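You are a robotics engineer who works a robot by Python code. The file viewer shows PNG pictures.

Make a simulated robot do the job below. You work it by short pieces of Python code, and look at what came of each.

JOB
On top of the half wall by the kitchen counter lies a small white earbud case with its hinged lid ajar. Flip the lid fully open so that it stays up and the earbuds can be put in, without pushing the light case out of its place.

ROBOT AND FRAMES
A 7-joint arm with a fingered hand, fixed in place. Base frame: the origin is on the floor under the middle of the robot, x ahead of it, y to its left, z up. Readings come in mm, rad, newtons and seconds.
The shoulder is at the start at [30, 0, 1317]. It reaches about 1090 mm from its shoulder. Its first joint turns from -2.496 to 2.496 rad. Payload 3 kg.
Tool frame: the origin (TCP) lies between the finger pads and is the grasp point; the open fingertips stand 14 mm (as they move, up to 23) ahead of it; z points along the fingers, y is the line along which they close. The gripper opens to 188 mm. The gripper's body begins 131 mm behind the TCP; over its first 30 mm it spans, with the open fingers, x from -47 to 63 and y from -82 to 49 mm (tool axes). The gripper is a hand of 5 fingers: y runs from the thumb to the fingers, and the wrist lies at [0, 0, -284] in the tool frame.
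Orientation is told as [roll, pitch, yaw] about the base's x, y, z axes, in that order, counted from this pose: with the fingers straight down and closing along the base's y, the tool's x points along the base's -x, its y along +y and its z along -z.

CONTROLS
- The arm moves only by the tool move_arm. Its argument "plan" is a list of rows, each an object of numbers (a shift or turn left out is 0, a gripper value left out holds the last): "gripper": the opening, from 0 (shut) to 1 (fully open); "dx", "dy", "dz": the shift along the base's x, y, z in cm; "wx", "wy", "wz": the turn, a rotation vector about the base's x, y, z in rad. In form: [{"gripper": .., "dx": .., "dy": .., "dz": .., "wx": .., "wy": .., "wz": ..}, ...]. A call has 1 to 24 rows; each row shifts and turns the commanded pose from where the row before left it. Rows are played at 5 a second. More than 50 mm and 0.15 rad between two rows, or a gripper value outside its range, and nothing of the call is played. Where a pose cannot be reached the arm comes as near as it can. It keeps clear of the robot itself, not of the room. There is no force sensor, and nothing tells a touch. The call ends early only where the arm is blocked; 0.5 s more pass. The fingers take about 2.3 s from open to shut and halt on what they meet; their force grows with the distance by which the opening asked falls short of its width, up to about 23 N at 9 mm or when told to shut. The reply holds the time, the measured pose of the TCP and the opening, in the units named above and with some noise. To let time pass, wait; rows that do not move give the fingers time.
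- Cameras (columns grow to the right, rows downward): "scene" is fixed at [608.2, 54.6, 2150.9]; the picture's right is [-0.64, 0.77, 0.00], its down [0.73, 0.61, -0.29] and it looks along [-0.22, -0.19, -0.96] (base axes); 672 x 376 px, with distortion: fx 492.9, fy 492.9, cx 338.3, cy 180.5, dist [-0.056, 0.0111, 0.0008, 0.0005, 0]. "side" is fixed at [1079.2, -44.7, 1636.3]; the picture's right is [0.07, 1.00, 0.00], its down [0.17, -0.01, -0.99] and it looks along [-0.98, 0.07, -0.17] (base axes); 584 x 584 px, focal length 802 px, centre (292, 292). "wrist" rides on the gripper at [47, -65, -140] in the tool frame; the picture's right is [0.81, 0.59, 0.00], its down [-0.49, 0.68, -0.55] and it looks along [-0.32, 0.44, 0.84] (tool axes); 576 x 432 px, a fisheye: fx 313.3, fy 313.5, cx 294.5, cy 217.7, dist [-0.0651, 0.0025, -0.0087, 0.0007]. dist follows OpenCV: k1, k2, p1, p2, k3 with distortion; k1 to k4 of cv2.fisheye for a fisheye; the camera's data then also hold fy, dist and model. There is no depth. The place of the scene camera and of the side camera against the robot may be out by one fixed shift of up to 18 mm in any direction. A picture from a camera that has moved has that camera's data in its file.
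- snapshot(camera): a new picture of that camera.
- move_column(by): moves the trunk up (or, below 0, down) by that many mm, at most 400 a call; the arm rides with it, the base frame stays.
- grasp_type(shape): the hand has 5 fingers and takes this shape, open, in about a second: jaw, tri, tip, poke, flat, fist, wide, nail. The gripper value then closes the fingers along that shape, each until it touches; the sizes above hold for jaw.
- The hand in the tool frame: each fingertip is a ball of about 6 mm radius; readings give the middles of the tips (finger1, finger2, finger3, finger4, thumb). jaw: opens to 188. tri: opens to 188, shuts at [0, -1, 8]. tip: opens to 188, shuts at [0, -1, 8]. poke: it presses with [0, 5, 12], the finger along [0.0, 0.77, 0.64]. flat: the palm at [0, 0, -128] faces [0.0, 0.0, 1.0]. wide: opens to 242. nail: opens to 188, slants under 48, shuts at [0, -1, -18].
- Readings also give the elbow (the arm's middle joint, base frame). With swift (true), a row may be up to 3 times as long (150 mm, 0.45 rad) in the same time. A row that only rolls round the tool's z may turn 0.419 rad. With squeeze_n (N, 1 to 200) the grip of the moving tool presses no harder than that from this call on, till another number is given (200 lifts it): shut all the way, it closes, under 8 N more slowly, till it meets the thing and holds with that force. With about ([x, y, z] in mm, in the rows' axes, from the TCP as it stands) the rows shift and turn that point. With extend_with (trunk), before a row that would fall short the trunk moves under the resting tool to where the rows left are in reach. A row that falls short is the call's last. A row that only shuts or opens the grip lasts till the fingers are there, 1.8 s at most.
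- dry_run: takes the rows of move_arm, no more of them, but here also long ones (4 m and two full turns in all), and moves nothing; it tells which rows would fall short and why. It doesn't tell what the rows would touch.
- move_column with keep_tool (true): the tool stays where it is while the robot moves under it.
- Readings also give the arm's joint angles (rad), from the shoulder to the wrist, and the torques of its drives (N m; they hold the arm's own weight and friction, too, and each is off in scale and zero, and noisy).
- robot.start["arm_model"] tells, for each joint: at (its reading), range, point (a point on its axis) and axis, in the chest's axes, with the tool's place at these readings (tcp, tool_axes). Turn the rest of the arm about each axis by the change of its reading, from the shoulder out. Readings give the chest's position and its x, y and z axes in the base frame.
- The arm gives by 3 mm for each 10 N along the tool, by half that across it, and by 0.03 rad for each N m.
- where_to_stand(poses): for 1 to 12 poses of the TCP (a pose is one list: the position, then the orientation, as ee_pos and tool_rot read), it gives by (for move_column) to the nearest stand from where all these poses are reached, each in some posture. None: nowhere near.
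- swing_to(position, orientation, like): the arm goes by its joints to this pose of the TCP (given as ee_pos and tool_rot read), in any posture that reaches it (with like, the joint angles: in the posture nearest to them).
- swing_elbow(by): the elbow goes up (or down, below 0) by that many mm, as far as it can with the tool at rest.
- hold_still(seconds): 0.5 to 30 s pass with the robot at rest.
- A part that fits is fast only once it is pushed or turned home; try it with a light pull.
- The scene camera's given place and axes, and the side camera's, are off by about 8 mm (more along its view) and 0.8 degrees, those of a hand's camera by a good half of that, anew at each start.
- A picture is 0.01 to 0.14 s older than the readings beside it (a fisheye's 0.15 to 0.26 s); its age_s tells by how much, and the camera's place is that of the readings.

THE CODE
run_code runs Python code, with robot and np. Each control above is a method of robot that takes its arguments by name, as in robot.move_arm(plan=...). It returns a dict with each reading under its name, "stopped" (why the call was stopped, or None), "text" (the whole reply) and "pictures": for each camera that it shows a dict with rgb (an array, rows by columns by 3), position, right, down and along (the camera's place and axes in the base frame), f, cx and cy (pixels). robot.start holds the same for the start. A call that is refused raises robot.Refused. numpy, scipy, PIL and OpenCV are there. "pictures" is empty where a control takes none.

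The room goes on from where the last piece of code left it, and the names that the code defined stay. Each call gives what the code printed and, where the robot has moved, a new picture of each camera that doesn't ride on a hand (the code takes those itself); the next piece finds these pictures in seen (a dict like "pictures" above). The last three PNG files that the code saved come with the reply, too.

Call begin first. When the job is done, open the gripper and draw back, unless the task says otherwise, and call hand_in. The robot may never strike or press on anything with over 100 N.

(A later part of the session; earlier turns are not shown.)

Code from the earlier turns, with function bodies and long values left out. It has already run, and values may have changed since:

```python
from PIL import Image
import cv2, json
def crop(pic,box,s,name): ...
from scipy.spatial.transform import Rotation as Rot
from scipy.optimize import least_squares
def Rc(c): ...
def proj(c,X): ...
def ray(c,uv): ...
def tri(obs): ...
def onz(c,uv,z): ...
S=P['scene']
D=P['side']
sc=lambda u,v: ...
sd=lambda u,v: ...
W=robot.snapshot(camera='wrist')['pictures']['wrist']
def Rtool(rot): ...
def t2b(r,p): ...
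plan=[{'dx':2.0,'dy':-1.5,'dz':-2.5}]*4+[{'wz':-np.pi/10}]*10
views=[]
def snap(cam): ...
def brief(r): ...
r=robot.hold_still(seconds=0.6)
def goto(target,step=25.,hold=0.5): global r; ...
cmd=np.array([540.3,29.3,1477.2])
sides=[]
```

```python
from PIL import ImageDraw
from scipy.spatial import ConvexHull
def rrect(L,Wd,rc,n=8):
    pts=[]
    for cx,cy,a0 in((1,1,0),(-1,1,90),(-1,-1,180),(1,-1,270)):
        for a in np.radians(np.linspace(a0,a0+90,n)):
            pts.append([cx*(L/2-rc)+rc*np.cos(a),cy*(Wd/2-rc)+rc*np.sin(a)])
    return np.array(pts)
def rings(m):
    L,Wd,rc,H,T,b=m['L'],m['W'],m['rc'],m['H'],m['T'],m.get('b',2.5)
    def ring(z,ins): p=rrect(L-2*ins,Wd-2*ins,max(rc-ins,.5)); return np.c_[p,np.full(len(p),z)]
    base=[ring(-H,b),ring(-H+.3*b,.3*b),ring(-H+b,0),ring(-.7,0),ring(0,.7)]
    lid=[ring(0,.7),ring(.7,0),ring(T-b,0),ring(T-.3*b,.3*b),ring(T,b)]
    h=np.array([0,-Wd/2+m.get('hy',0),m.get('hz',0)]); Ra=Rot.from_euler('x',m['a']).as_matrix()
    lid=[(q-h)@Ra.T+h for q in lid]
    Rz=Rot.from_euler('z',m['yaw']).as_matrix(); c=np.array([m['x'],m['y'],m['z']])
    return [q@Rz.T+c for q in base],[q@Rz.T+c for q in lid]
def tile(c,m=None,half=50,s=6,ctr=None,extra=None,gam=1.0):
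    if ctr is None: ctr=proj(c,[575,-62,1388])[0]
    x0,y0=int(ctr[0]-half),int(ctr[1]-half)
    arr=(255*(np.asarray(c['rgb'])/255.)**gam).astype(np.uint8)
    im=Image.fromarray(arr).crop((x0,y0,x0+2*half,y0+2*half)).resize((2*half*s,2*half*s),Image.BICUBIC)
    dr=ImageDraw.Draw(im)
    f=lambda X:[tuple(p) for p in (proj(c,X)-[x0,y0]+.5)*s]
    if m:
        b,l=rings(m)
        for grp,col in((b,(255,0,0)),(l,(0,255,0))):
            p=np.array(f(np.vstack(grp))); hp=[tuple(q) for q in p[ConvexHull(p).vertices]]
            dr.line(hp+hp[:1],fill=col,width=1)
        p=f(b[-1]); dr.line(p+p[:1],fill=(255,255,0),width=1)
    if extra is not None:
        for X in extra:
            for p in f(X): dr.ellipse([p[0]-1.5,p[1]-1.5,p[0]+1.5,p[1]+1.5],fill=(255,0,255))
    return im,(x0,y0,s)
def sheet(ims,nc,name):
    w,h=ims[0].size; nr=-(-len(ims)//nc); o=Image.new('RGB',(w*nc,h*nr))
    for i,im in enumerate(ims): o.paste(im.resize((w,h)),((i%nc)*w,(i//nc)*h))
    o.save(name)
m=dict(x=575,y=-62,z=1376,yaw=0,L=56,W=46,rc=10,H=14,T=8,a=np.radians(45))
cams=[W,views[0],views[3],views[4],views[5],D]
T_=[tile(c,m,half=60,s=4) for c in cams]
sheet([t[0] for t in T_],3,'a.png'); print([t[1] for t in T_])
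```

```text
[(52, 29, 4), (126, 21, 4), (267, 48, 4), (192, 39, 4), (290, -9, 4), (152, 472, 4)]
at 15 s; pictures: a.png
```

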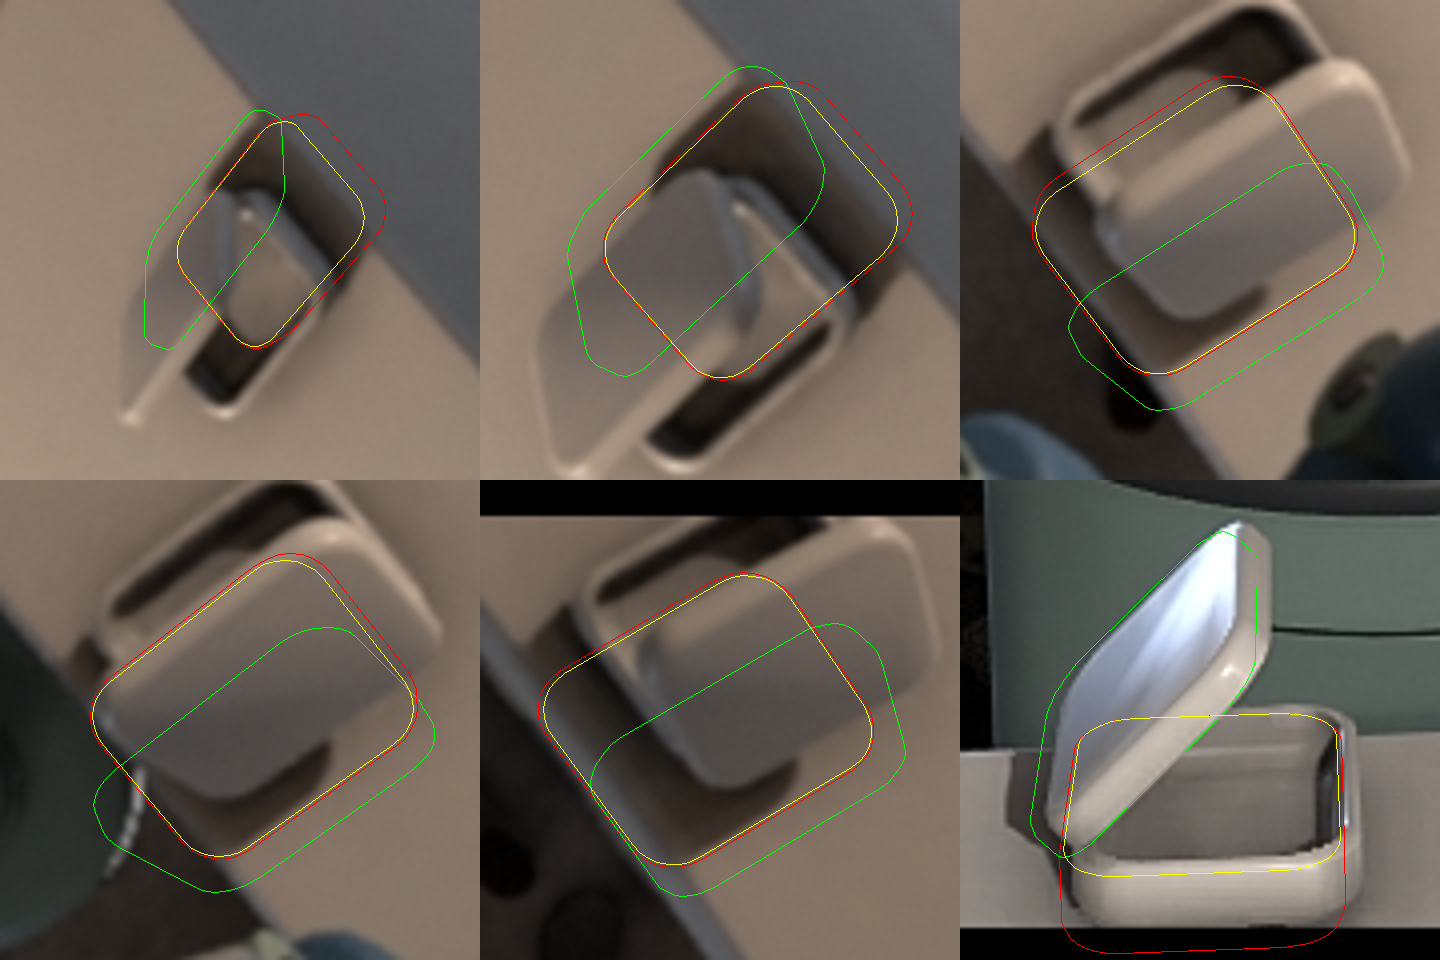

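```python
cams=[W,views[0],views[3],views[4],views[5],D]
T_=[tile(c,None,half=60,s=5,ctr=proj(c,[589,-50,1388])[0] if c is not D else (215,524),gam=.8) for c in cams]
sheet([t[0] for t in T_[:2]],2,'a.png');sheet([t[0] for t in T_[2:4]],2,'b.png');sheet([t[0] for t in T_[4:]],2,'c.png'); print([t[1] for t in T_])
```

```text
[(51, 46, 5), (123, 43, 5), (274, 26, 5), (197, 15, 5), (296, -31, 5), (155, 464, 5)]
at 15 s; pictures: a.png, b.png, c.png
```

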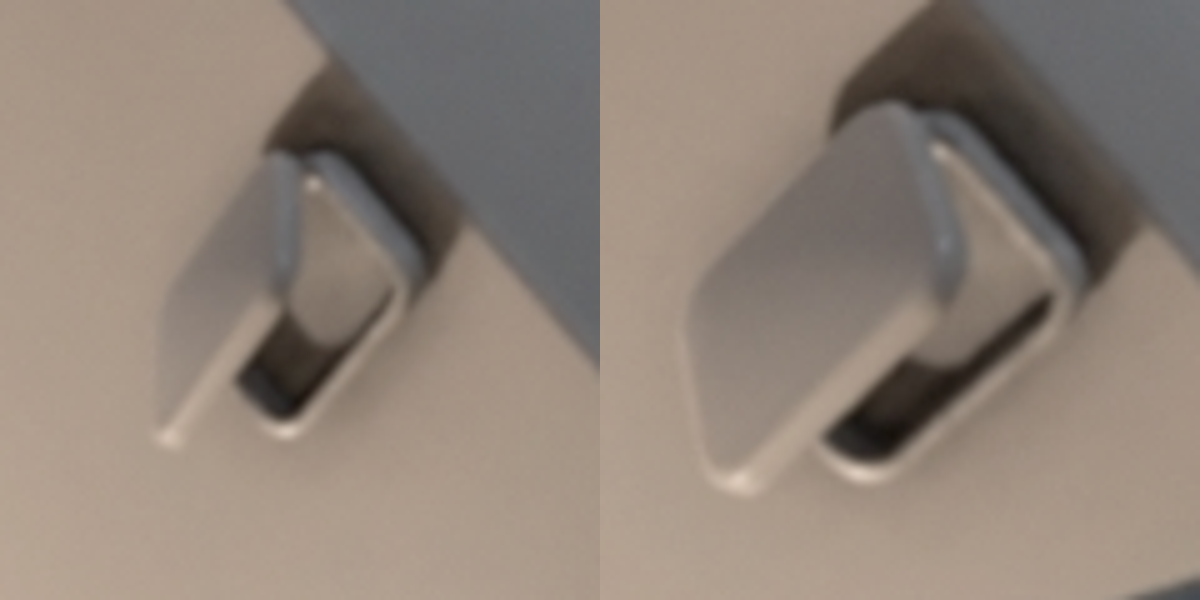

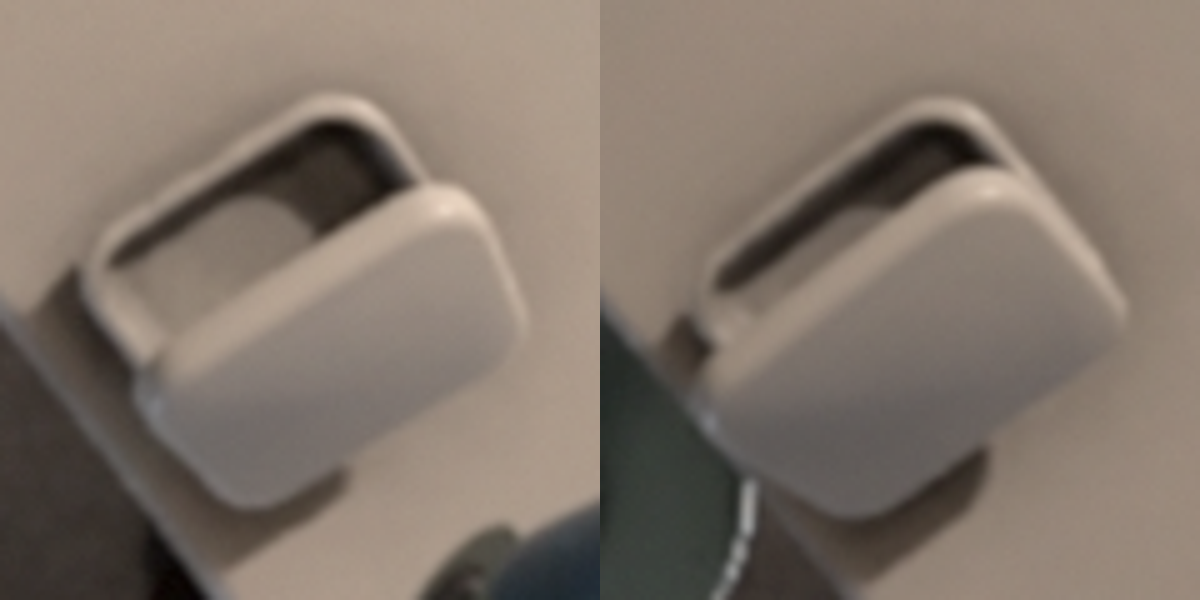

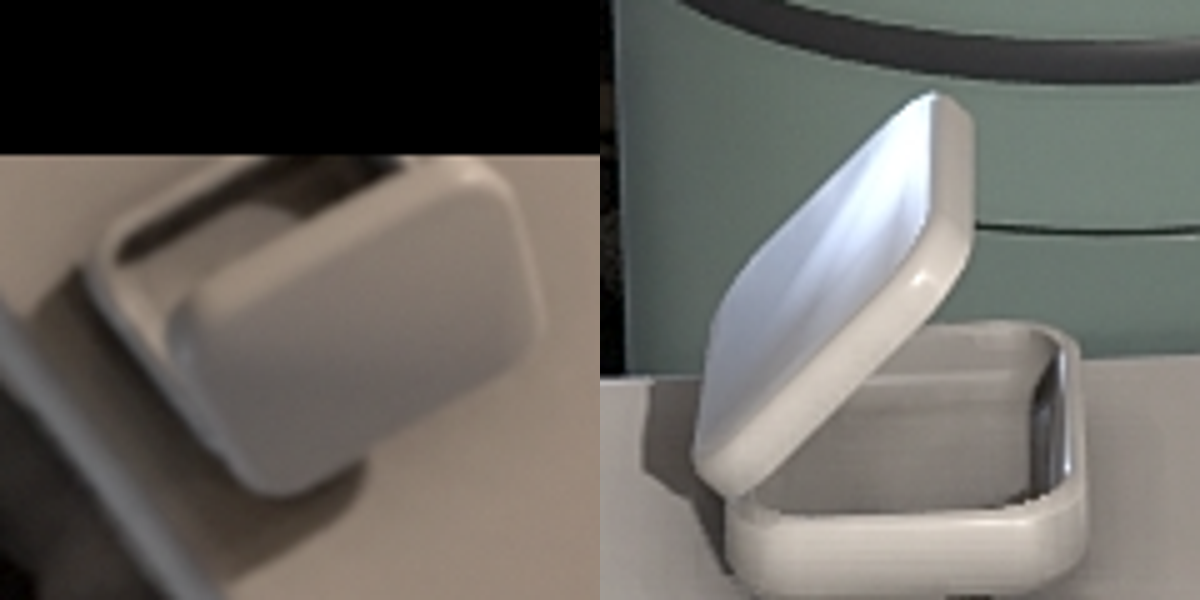

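```python
def px(i,pts,off=0):
    x0,y0,s=T_[i][1]; return np.array([[x0+(u-off)/s-.5,y0+v/s-.5] for u,v in pts])
obs=[ # cam, kind, lid pts, base pts
(W,'w',px(0,[(280,150),(215,220),(163,305),(156,380),(168,449),(230,385),(300,240)]),px(0,[(325,150),(380,203),(423,265),(360,365),(288,440),(250,415)])),
(views[0],'w',px(1,[(890,100),(830,140),(760,215),(686,305),(690,410),(738,497),(810,435),(880,378),(965,255),(940,165)],600),px(1,[(945,110),(1020,182),(1085,275),(980,400),(868,485),(825,460)],600)),
(views[3],'w',px(2,[(250,512),(190,470),(135,395),(240,297),(350,226),(445,182),(500,240),(529,325),(430,412),(340,470)]),px(2,[(80,280),(115,220),(220,157),(335,93),(395,130),(110,335)])),
(views[4],'w',px(3,[(850,520),(770,485),(697,405),(800,290),(900,208),(985,165),(1070,235),(1129,315),(1030,408),(930,482)],600),px(3,[(693,300),(730,240),(830,163),(935,97),(990,118)],600)),
(views[5],'w',px(4,[(280,497),(230,465),(166,335),(260,250),(350,198),(515,210),(546,320),(460,405),(370,455)]),px(4,[(85,275),(120,212),(190,172),(130,350)])),
(D,'d',px(5,[(935,91),(860,160),(760,252),(712,325),(694,455),(730,497),(820,427),(900,350),(974,225),(973,125)],600),px(5,[(1020,321),(960,323),(1079,350),(1086,450),(1088,530),(1070,572),(727,540),(745,585)],600)),
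(S,'s',np.array([sc(*p) for p in [(405,177),(310,255),(250,330),(190,420),(250,485),(315,530),(420,415),(525,270),(470,212)]]),np.array([sc(*p) for p in [(400,602),(350,570),(500,495),(600,365),(565,312)]])),
]
# rim (top outer edge of base) in side view
rimD=px(5,[(850,527),(950,525),(1010,524)],600)
def corr(c,d):
    c=dict(c); R=Rc(c); c['position']=np.array(c['position'])+R.T@d[:3]
    R=Rot.from_rotvec(d[3:]).as_matrix()@R; c['right'],c['down'],c['along']=R; return c
def sdist(P2,q):
    h=ConvexHull(P2); v=P2[h.vertices]; a=v; b=np.roll(v,-1,0); out=[]
    for p in q:
        t=np.clip(((p-a)*(b-a)).sum(1)/((b-a)**2).sum(1),0,1); d=np.linalg.norm(a+t[:,None]*(b-a)-p,axis=1).min()
        out.append(d if (h.equations[:,:2]@p+h.equations[:,2]).max()>0 else -d)
    return np.array(out)
keys=['x','y','z','yaw','L','W','rc','H','T','a','hy','hz']
x0=np.r_[[589,-50,1376,0,58,46,10,14,8,.8,0,0],np.zeros(18),np.zeros(5*6)]
sig=np.r_[[2.5,2.5,2.5,.005,.005,.005],[8,8,8,.008,.008,.008],[8,8,8,.008,.008,.008],np.tile([.4,.4,.4,.0015,.0015,.0015],5)]
def unpack(x):
    m=dict(zip(keys,x[:12])); cs={'w':x[12:18],'d':x[18:24],'s':x[24:30]}; return m,cs
def camof(x,i):
    m,cs=unpack(x); c,k=obs[i][:2]; d=cs[k]+(x[30+6*i:36+6*i] if k=='w' else 0); return corr(c,d)
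def res(x):
    m,cs=unpack(x); b,l=rings(m); B=np.vstack(b);Ld=np.vstack(l); out=[]
    for i,(c,k,lp,bp) in enumerate(obs):
        cc=camof(x,i); out+= [sdist(proj(cc,Ld),lp)/.6,sdist(proj(cc,B),bp)/.6]
        if k=='d': out.append(sdist(proj(cc,b[-1]),rimD)/1.)
    out.append(x[12:]/sig); out.append(x[10:12]/1.5)
    return np.concatenate(out)
import time;t0=time.time()
sol=least_squares(res,x0,x_scale=np.r_[[1,1,1,.01,1,1,1,1,1,.01,1,1],sig],max_nfev=40)
m,cs=unpack(sol.x); print(time.time()-t0,{k:round(float(v),3) for k,v in m.items()},cs, np.sqrt(np.mean(sol.fun**2)))
cov=np.linalg.pinv(sol.jac.T@sol.jac); print(np.sqrt(np.diag(cov))[:12].round(2))
sheet([tile(camof(sol.x,i),m,half=60,s=4,ctr=proj(camof(sol.x,i),[m['x'],m['y'],m['z']+12])[0])[0] for i in range(6)],3,'a.png')
```

```text
5.801896095275879 {'x': 589.868, 'y': -49.981, 'z': 1389.187, 'yaw': 0.017, 'L': 52.906, 'W': 44.731, 'rc': 9.395, 'H': 9.901, 'T': 5.914, 'a': 0.778, 'hy': -0.942, 'hz': 0.19} {'w': array([ 1.82444452e+00,  1.23184190e+00,  2.05251240e+00, -1.53675909e-04,
        1.79709548e-04,  8.84479965e-04]), 'd': array([ 8.53598159e+00, -3.01819387e+00,  1.33883338e+01,  5.08983434e-03,
        1.21280399e-03,  1.62856404e-03]), 's': array([-2.69457892e-01,  8.47290701e+00, -1.38600861e+01,  8.53308701e-03,
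        9.27543428e-04,  5.13509963e-04])} 0.7122076423011502
[0.48 0.42 2.87 0.01 0.4  0.45 0.38 0.45 0.36 0.01 0.59 0.34]
at 15 s; pictures: a.png
```

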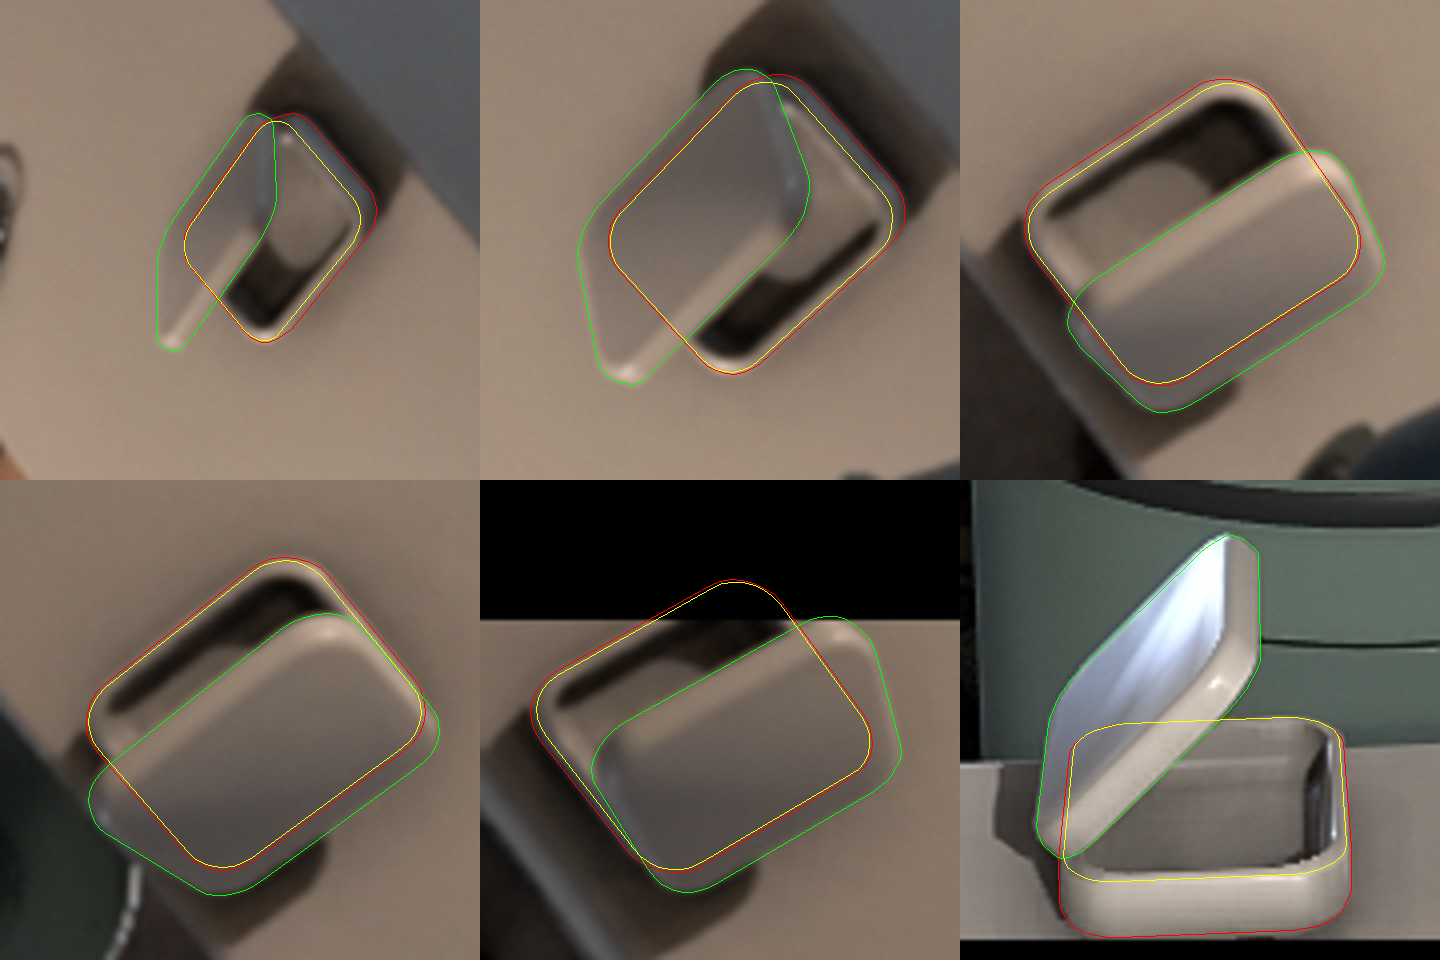

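```python
m0=dict(m); dD=cs['d'].copy(); dW=cs['w'].copy(); dS=cs['s'].copy()
goto([550,5,1477],hold=0)
goto([590,0,1435])
def ball(c,X,rad):
    a=np.linspace(0,2*np.pi,40); return X+rad*(np.outer(np.cos(a),c['right'])+np.outer(np.sin(a),c['down']))
def sideview(mm=None,name='a.png',ctr=(240,504),half=80,s=6):
    c=corr(snap('side'),dD); X=t2b(r,r['fingertips'][4])
    im,_=tile(c,mm,half=half,s=s,ctr=ctr,extra=[ball(c,X,6),X],gam=.8); im.save(name); return c
c1=sideview(m0,ctr=(260,494),half=90,s=5)
sides.append((r,snap('side')))
w=corr(snap('wrist'),dW); X=t2b(r,r['fingertips'][4])
tile(w,m0,half=110,s=4,ctr=(310,190),extra=[ball(w,X,6),X],gam=.7)[0].save('b.png')
```

```text
{'stopped': None, 'time': 16.8, 'ee_pos': [549.7, 5.8, 1476.2], 'tool_rot': [0.008, -0.004, -3.138], 'joint angles': [0.119, 0.239, -0.08, 0.147, 0.117, 0.611, 1.585], 'trunk travel left (down, up)': [-483.0, 7.0]} thumb [0.1, 0.2, 7.9] [ 549.8    5.5 1468.3]
{'stopped': None, 'time': 18.3, 'ee_pos': [589.1, 0.5, 1435.5], 'tool_rot': [0.007, -0.001, -3.136], 'joint angles': [0.126, 0.297, -0.08, 0.106, 0.098, 0.607, 1.588], 'trunk travel left (down, up)': [-483.0, 7.0]} thumb [0.1, 0.2, 7.9] [5.8920e+02 2.0000e-01 1.4276e+03]
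at 18 s; pictures: scene, side, a.png, b.png
```

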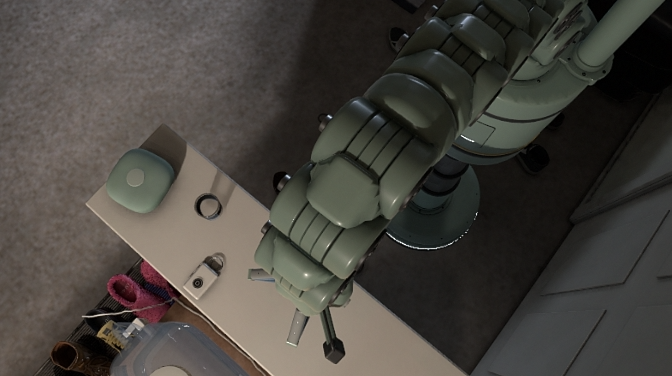

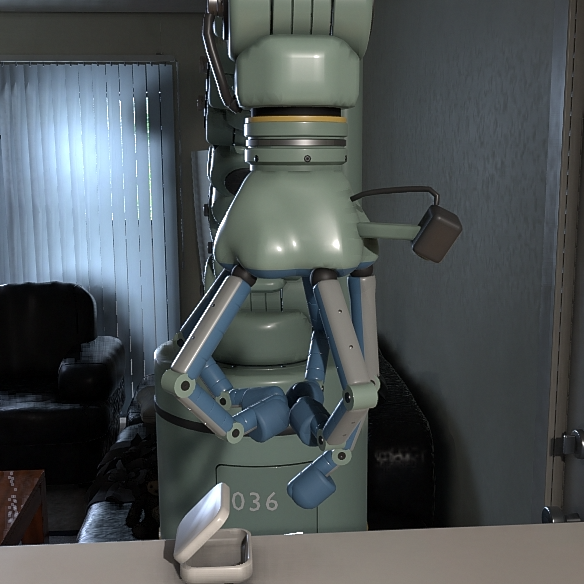

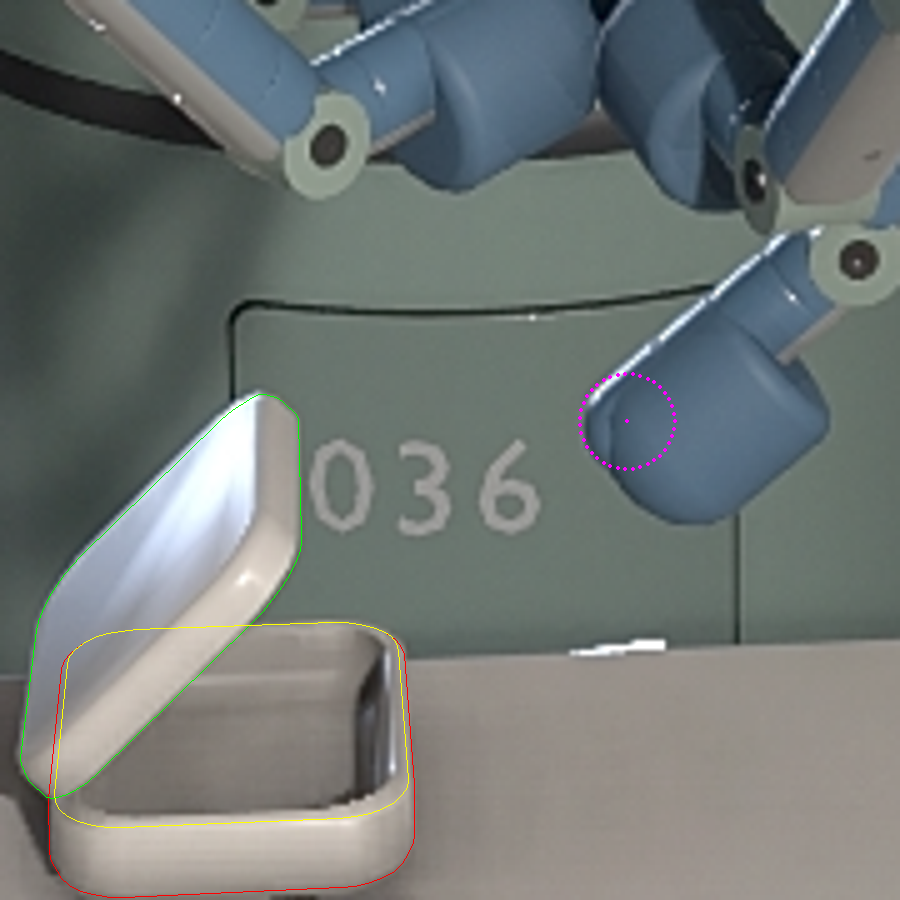

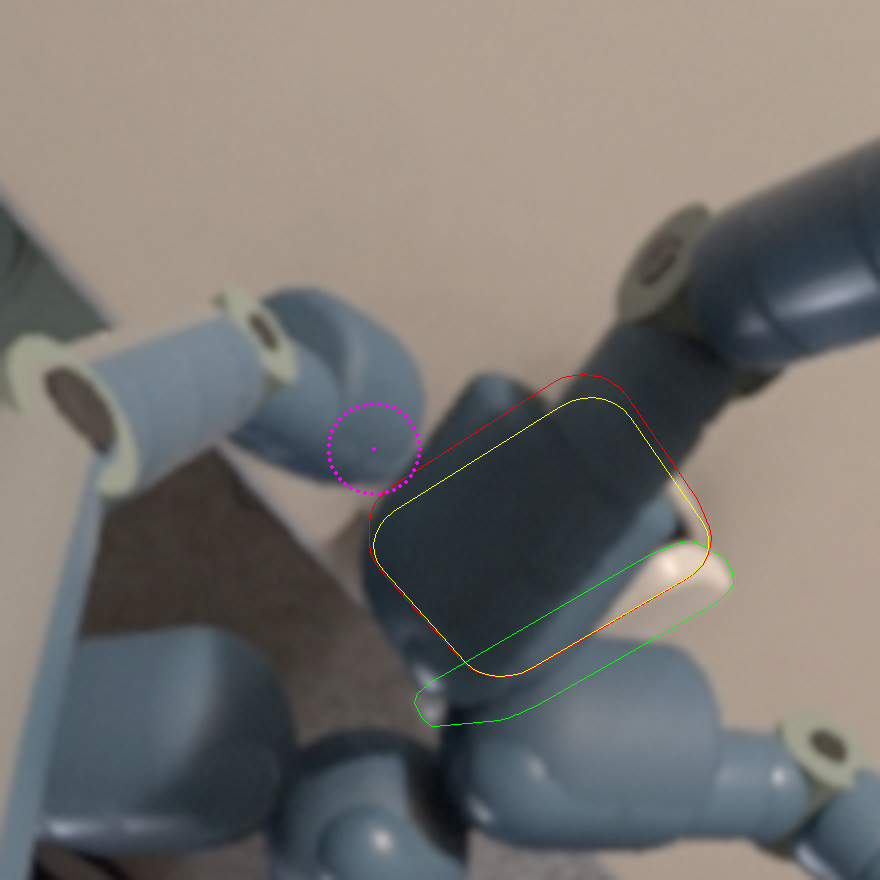

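```python
off=np.array([0.1,-0.3,-7.9])
def ballto(y,z,step=5.,hold=0.5,x=590.):
    return goto(np.array([x,y,z])-off,step=step,hold=hold)
ballto(-20,1414,hold=0)
ballto(-30,1412,step=3)
c1=sideview(m0,ctr=(225,514),half=70,s=6)
```

```text
{'stopped': None, 'time': 19.6, 'ee_pos': [589.7, -19.4, 1421.7], 'tool_rot': [0.005, 0.0, -3.136], 'joint angles': [0.145, 0.295, -0.072, 0.122, 0.087, 0.586, 1.548], 'trunk travel left (down, up)': [-483.0, 7.0]} thumb [0.1, 0.2, 7.9] [ 589.8  -19.6 1413.8]
{'stopped': None, 'time': 21.1, 'ee_pos': [589.2, -28.5, 1419.6], 'tool_rot': [0.007, 0.001, -3.137], 'joint angles': [0.154, 0.295, -0.066, 0.126, 0.08, 0.583, 1.529], 'trunk travel left (down, up)': [-483.0, 7.0]} thumb [0.1, 0.2, 7.9] [ 589.3  -28.8 1411.7]
at 21 s; pictures: scene, side, a.png
```

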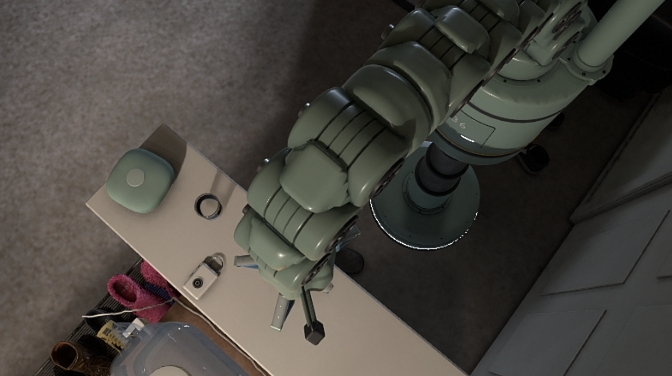

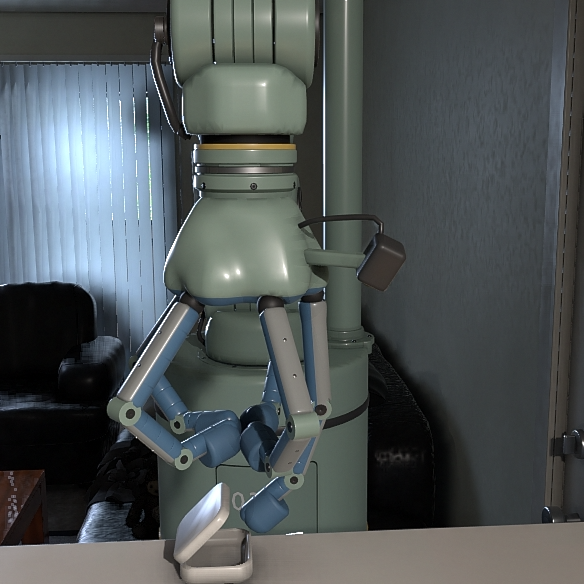

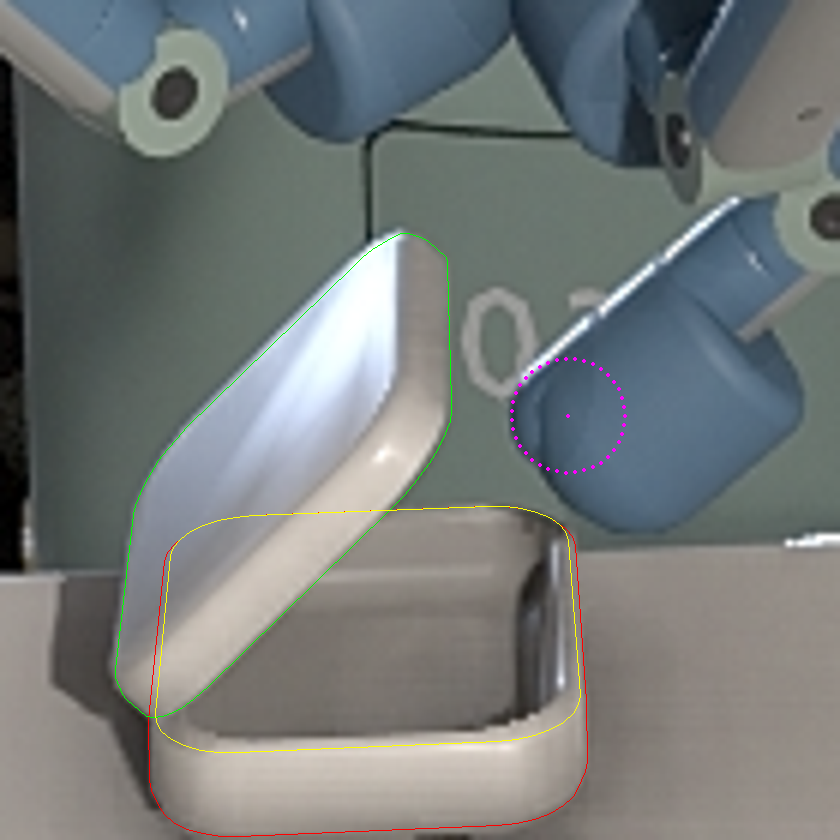

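```python
hy,hz=-73.3,1389.4
def arcpt(deg,rad,gap):
    a=np.radians(deg); return hy+rad*np.cos(a)+gap*np.sin(a), hz+rad*np.sin(a)-gap*np.cos(a)
def gray(c): return cv2.cvtColor(np.asarray(c['rgb']).astype(np.uint8),cv2.COLOR_RGB2GRAY).astype(np.float32)
def baseshift(c,ref=D):
    out=[]
    for (u0,u1,v0,v1) in((232,258,562,582),(195,240,564,582)):
        a=cv2.resize(gray(ref)[v0:v1,u0:u1],None,fx=4,fy=4,interpolation=cv2.INTER_CUBIC)
        b=cv2.resize(gray(c)[v0-10:584,u0-14:u1+14],None,fx=4,fy=4,interpolation=cv2.INTER_CUBIC)
        s=cv2.matchTemplate(b,a,cv2.TM_CCOEFF_NORMED); _,mx,_,l=cv2.minMaxLoc(s); out.append((l[0]/4-14,l[1]/4-10,round(mx,2)))
    return out
ballto(-41,1411,step=2.5)
c1=sideview(m0,ctr=(215,514),half=70,s=6,name='a.png'); print(baseshift(c1))
for deg in (49,53,57):
    ballto(*arcpt(deg,38,6),step=1.5,hold=0)
r=robot.hold_still(seconds=.5)
c1=sideview(dict(m0,a=np.radians(57)),ctr=(215,514),half=70,s=6,name='b.png'); print(baseshift(c1))
```

```text
{'stopped': None, 'time': 23.0, 'ee_pos': [589.2, -39.6, 1418.9], 'tool_rot': [0.007, 0.001, -3.137], 'joint angles': [0.164, 0.295, -0.061, 0.126, 0.072, 0.583, 1.51], 'trunk travel left (down, up)': [-483.0, 7.0]} thumb [0.1, 0.2, 7.9] [ 589.3  -39.9 1411. ]
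[(0.0, 0.0, 0.99), (0.0, 0.0, 1.0)]
{'stopped': None, 'time': 24.0, 'ee_pos': [589.5, -42.1, 1422.2], 'tool_rot': [0.007, 0.001, -3.137], 'joint angles': [0.168, 0.297, -0.059, 0.12, 0.07, 0.588, 1.504], 'trunk travel left (down, up)': [-483.0, 7.0]} thumb [0.1, 0.2, 7.9] [ 589.6  -42.4 1414.3]
{'stopped': None, 'time': 24.7, 'ee_pos': [588.7, -43.5, 1423.7], 'tool_rot': [0.007, 0.001, -3.137], 'joint angles': [0.169, 0.297, -0.058, 0.12, 0.068, 0.59, 1.501], 'trunk travel left (down, up)': [-483.0, 7.0]} thumb [0.1, 0.2, 7.9] [ 588.8  -43.8 1415.8]
{'stopped': None, 'time': 25.4, 'ee_pos': [588.9, -46.3, 1424.6], 'tool_rot': [0.007, 0.001, -3.137], 'joint angles': [0.171, 0.297, -0.058, 0.117, 0.066, 0.593, 1.499], 'trunk travel left (down, up)': [-483.0, 7.0]} thumb [0.1, 0.2, 7.9] [ 589.   -46.6 1416.7]
[(0.0, 0.0, 1.0), (-0.25, 0.0, 1.0)]
at 26 s; pictures: scene, side, a.png, b.png
```

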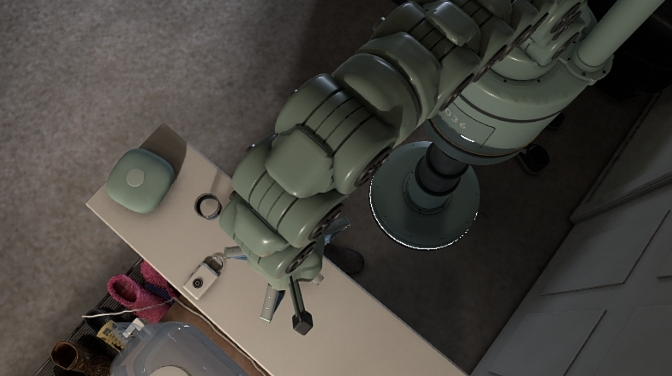

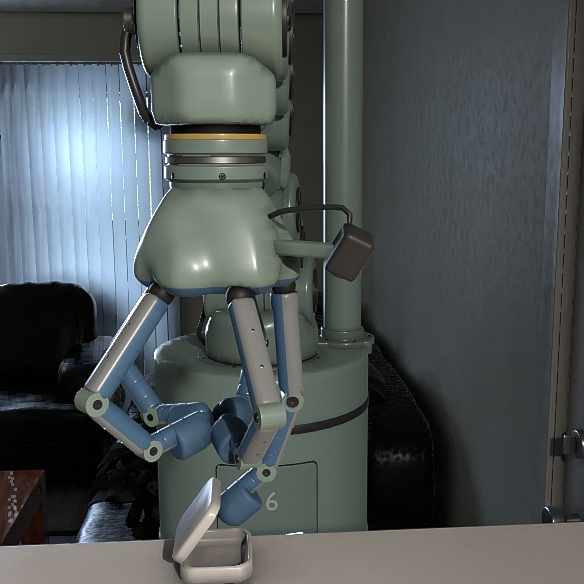

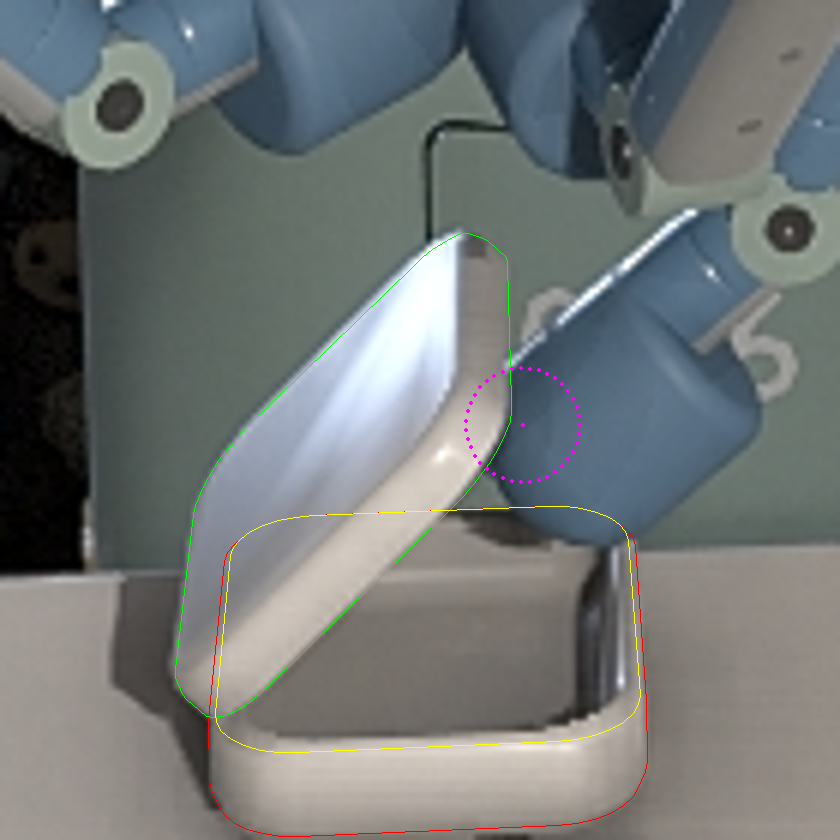

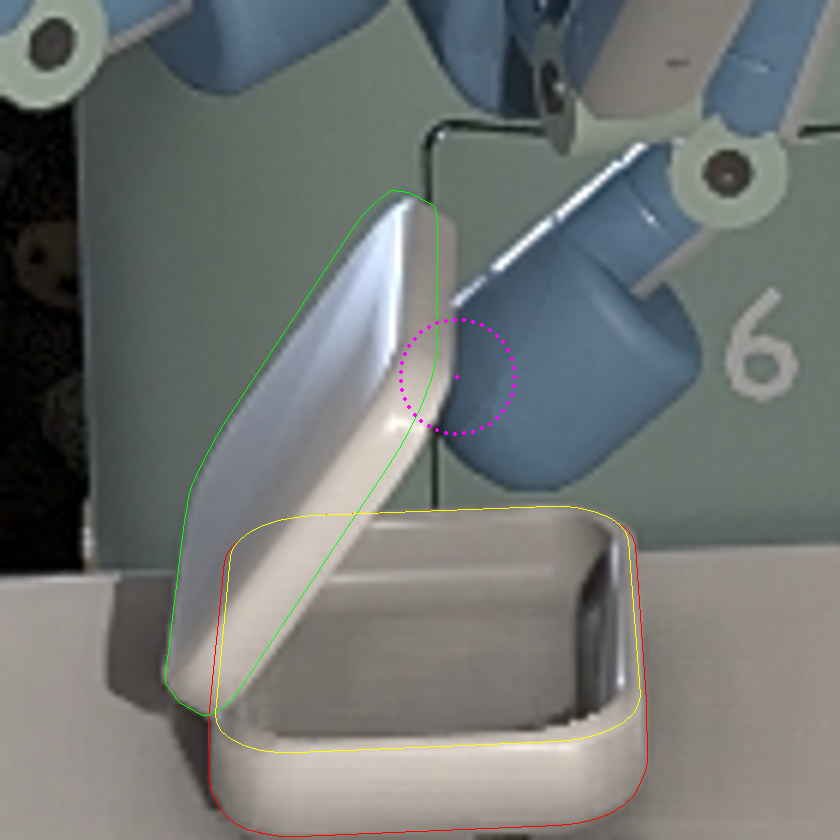

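```python
def radf(deg): return 38-(deg-57)*0.07
def arc(degs,name='a.png',tol=1.0):
    global r
    ims=[]
    for deg in degs:
        y,z=arcpt(deg,radf(deg),6)
        d=np.array([590,y,z])-off-cmd; n=max(1,int(np.ceil(np.linalg.norm(d)/1.5)))
        r=robot.move_arm(plan=[{'dx':d[0]/n/10,'dy':d[1]/n/10,'dz':d[2]/n/10}]*n); cmd[:]+=d
        r=robot.hold_still(seconds=.5)
        c=corr(snap('side'),dD); X=t2b(r,r['fingertips'][4]); bs=baseshift(c)
        print(deg,X.round(1),r['stopped'],bs)
        ims.append(tile(c,dict(m0,a=np.radians(deg)),half=70,s=4,ctr=(200,514),extra=[ball(c,X,6)],gam=.8)[0])
        if max(abs(v) for b in bs for v in b[:2])>tol: print('base moved'); break
    sheet(ims[-6:],3 if len(ims)>4 else 2,name)
arc([63,69,75,81,87,93])
```

```text
63 [ 590.5  -50.1 1419.1] None [(0.0, 0.0, 1.0), (-0.25, 0.0, 1.0)]
69 [ 588.7  -53.6 1421.1] None [(0.0, 0.0, 1.0), (-0.25, 0.0, 1.0)]
75 [ 588.9  -56.5 1422.8] None [(0.0, 0.0, 1.0), (-0.25, 0.0, 1.0)]
81 [ 589.7  -61.4 1423.8] None [(0.0, 0.0, 1.0), (-0.25, 0.0, 0.99)]
87 [ 588.2  -64.7 1423.6] None [(0.0, 0.0, 0.99), (-0.25, 0.0, 0.98)]
93 [ 588.5  -68.9 1425.3] None [(0.0, 0.0, 0.99), (-0.25, 0.0, 0.98)]
at 35 s; pictures: scene, side, a.png
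```

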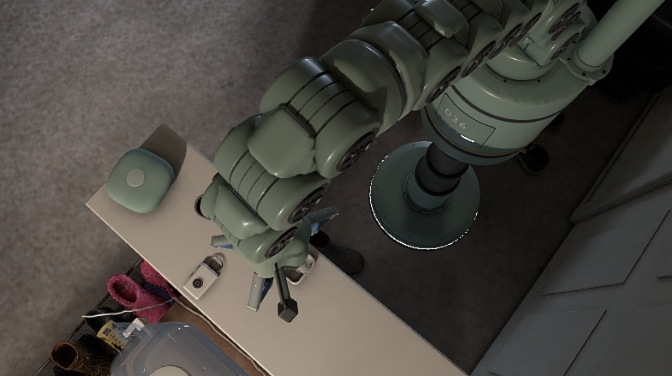

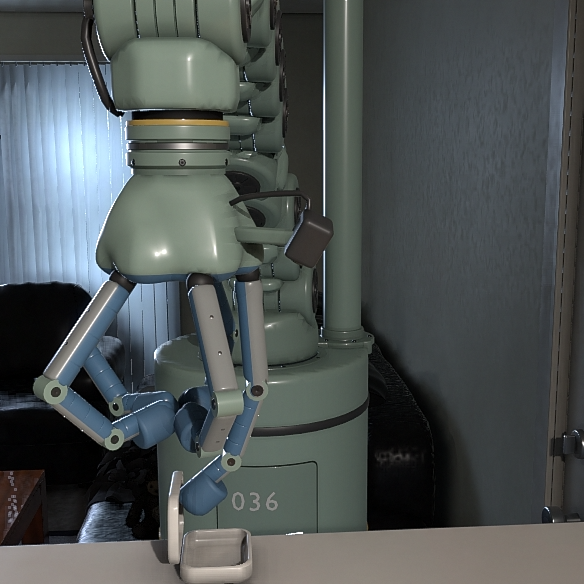

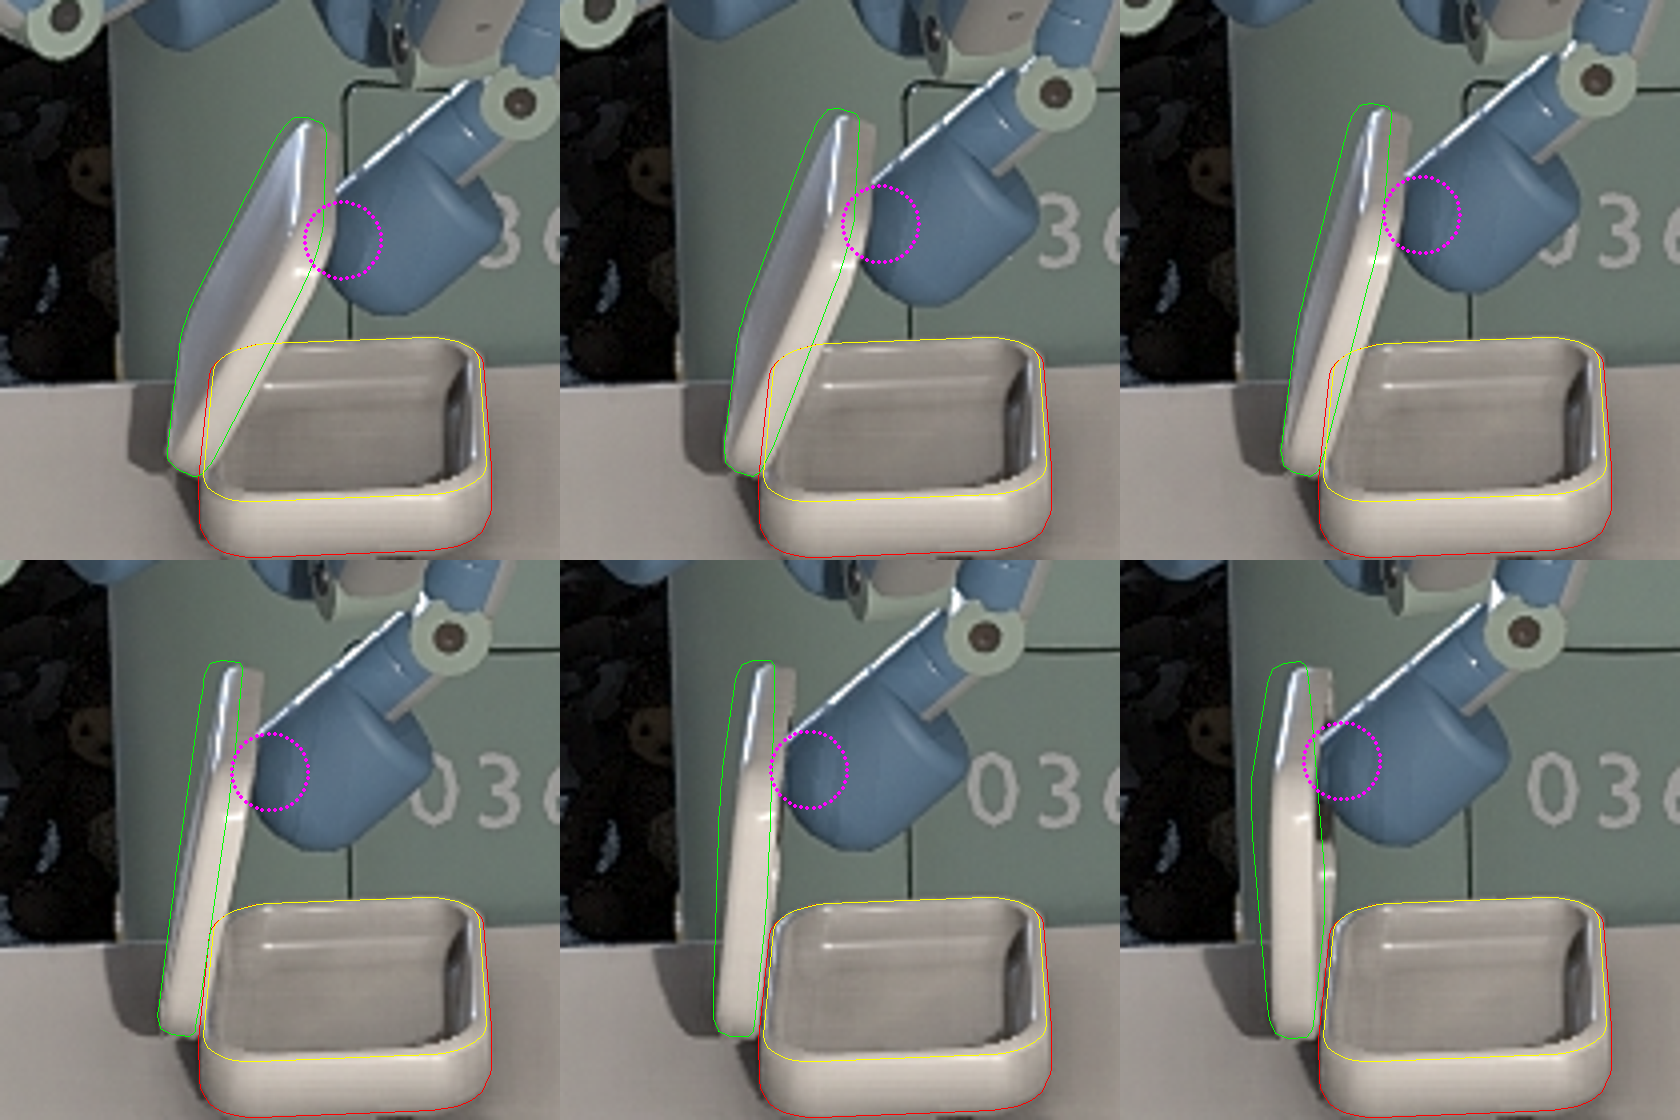

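```python
arc([97,100,103,106,109,112,115,118],tol=0.6)
```

```text
97 [ 588.9  -69.5 1424.9] None [(0.0, 0.0, 0.99), (-0.25, 0.0, 0.98)]
100 [ 589.3  -71.9 1424.1] None [(0.0, 0.0, 0.99), (-0.25, 0.0, 0.97)]
103 [ 589.   -73.2 1424.9] None [(0.0, 0.0, 0.99), (-0.5, 0.0, 0.97)]
106 [ 590.3  -75.3 1422.3] None [(0.0, 0.0, 0.99), (-0.5, 0.0, 0.97)]
109 [ 590.6  -77.5 1423. ] None [(0.0, 0.0, 0.99), (-0.75, 0.0, 0.97)]
base moved
at 40 s; pictures: scene, side, a.png
```

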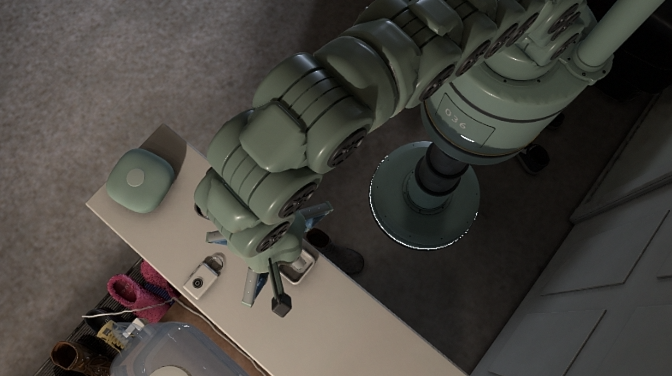

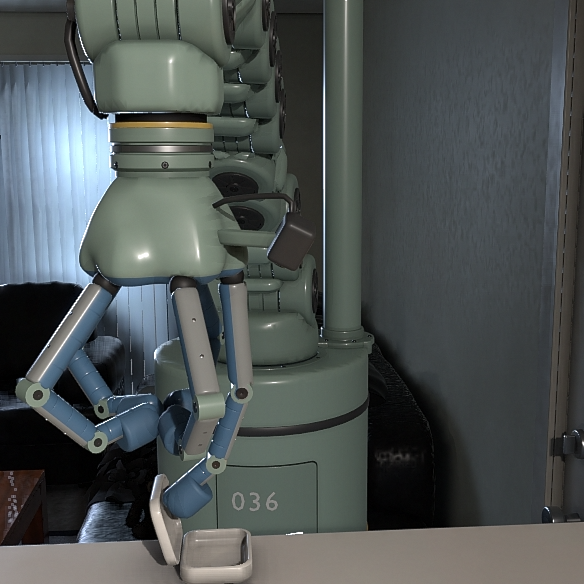

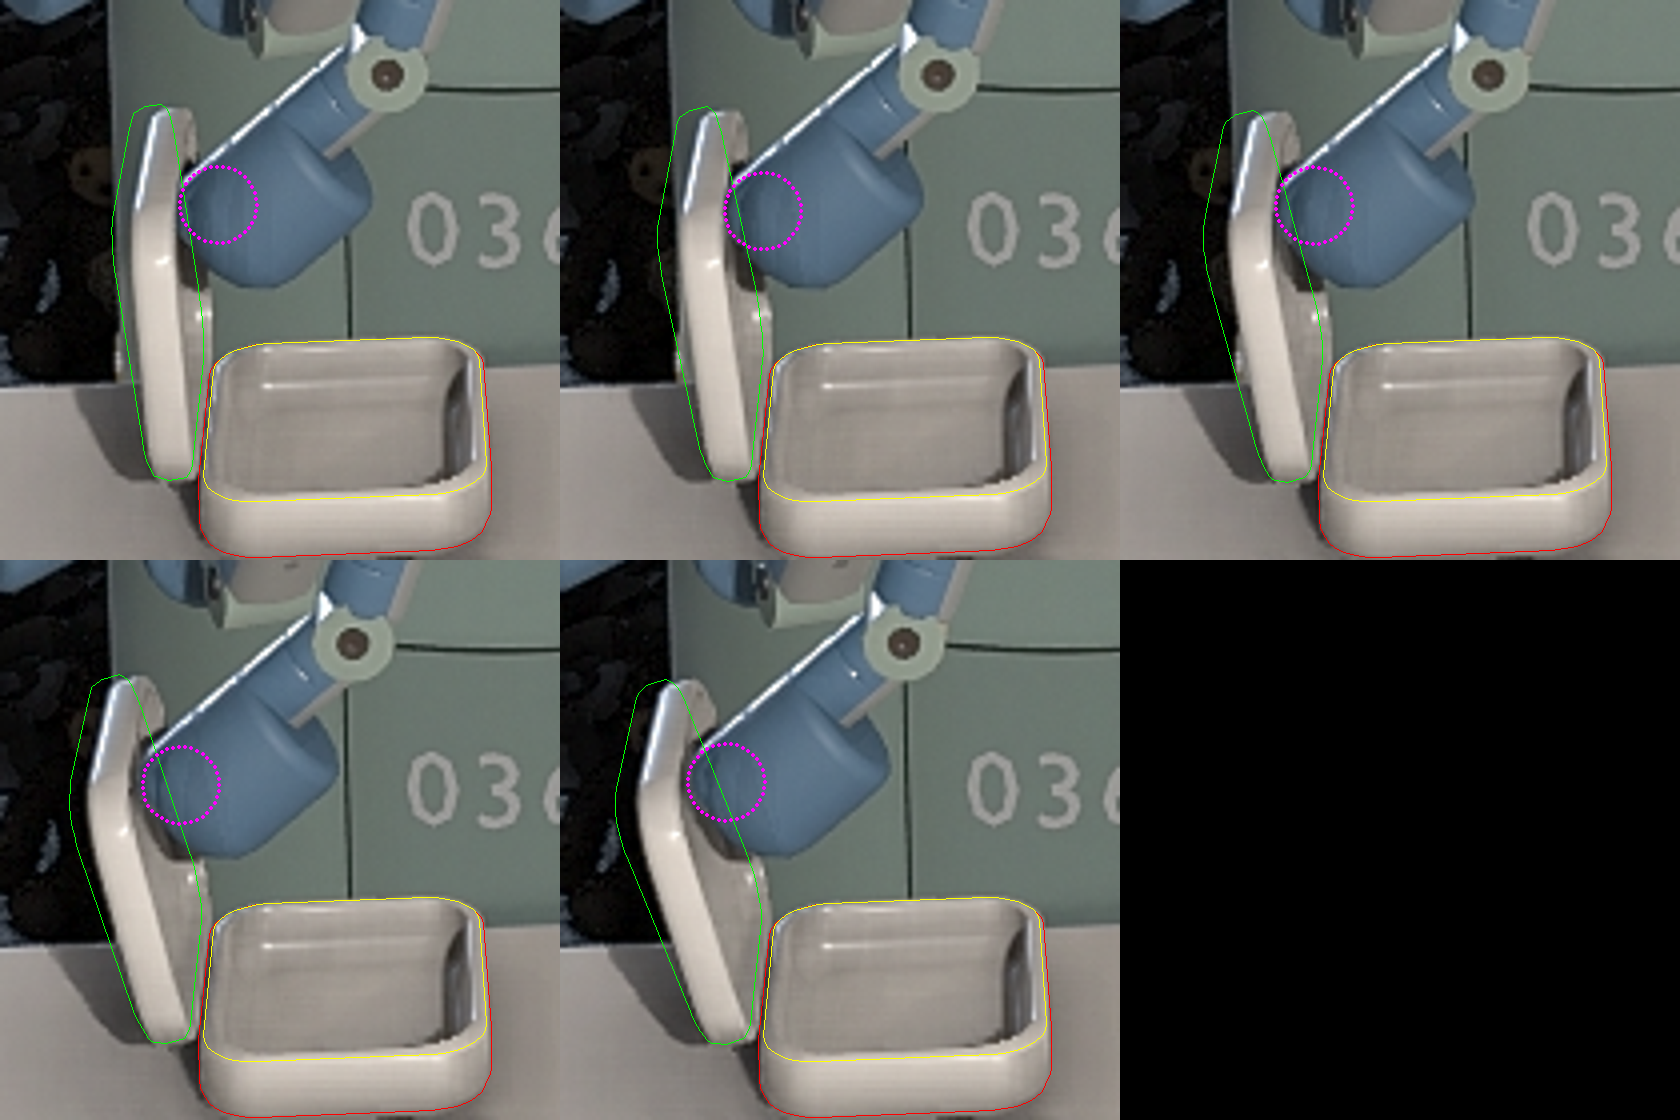

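```python
_bs=baseshift
def baseshift(c,ref=D):
    o=_bs(c,ref); return [o[0],(0,o[1][1],o[1][2])]
arc([112,115,118,121,124,127],tol=0.6)
```

```text
112 [ 590.   -78.5 1422. ] None [(-3.0, 0.0, 0.99), (0, 0.0, 0.97)]
base moved
at 42 s; pictures: scene, side, a.png
```

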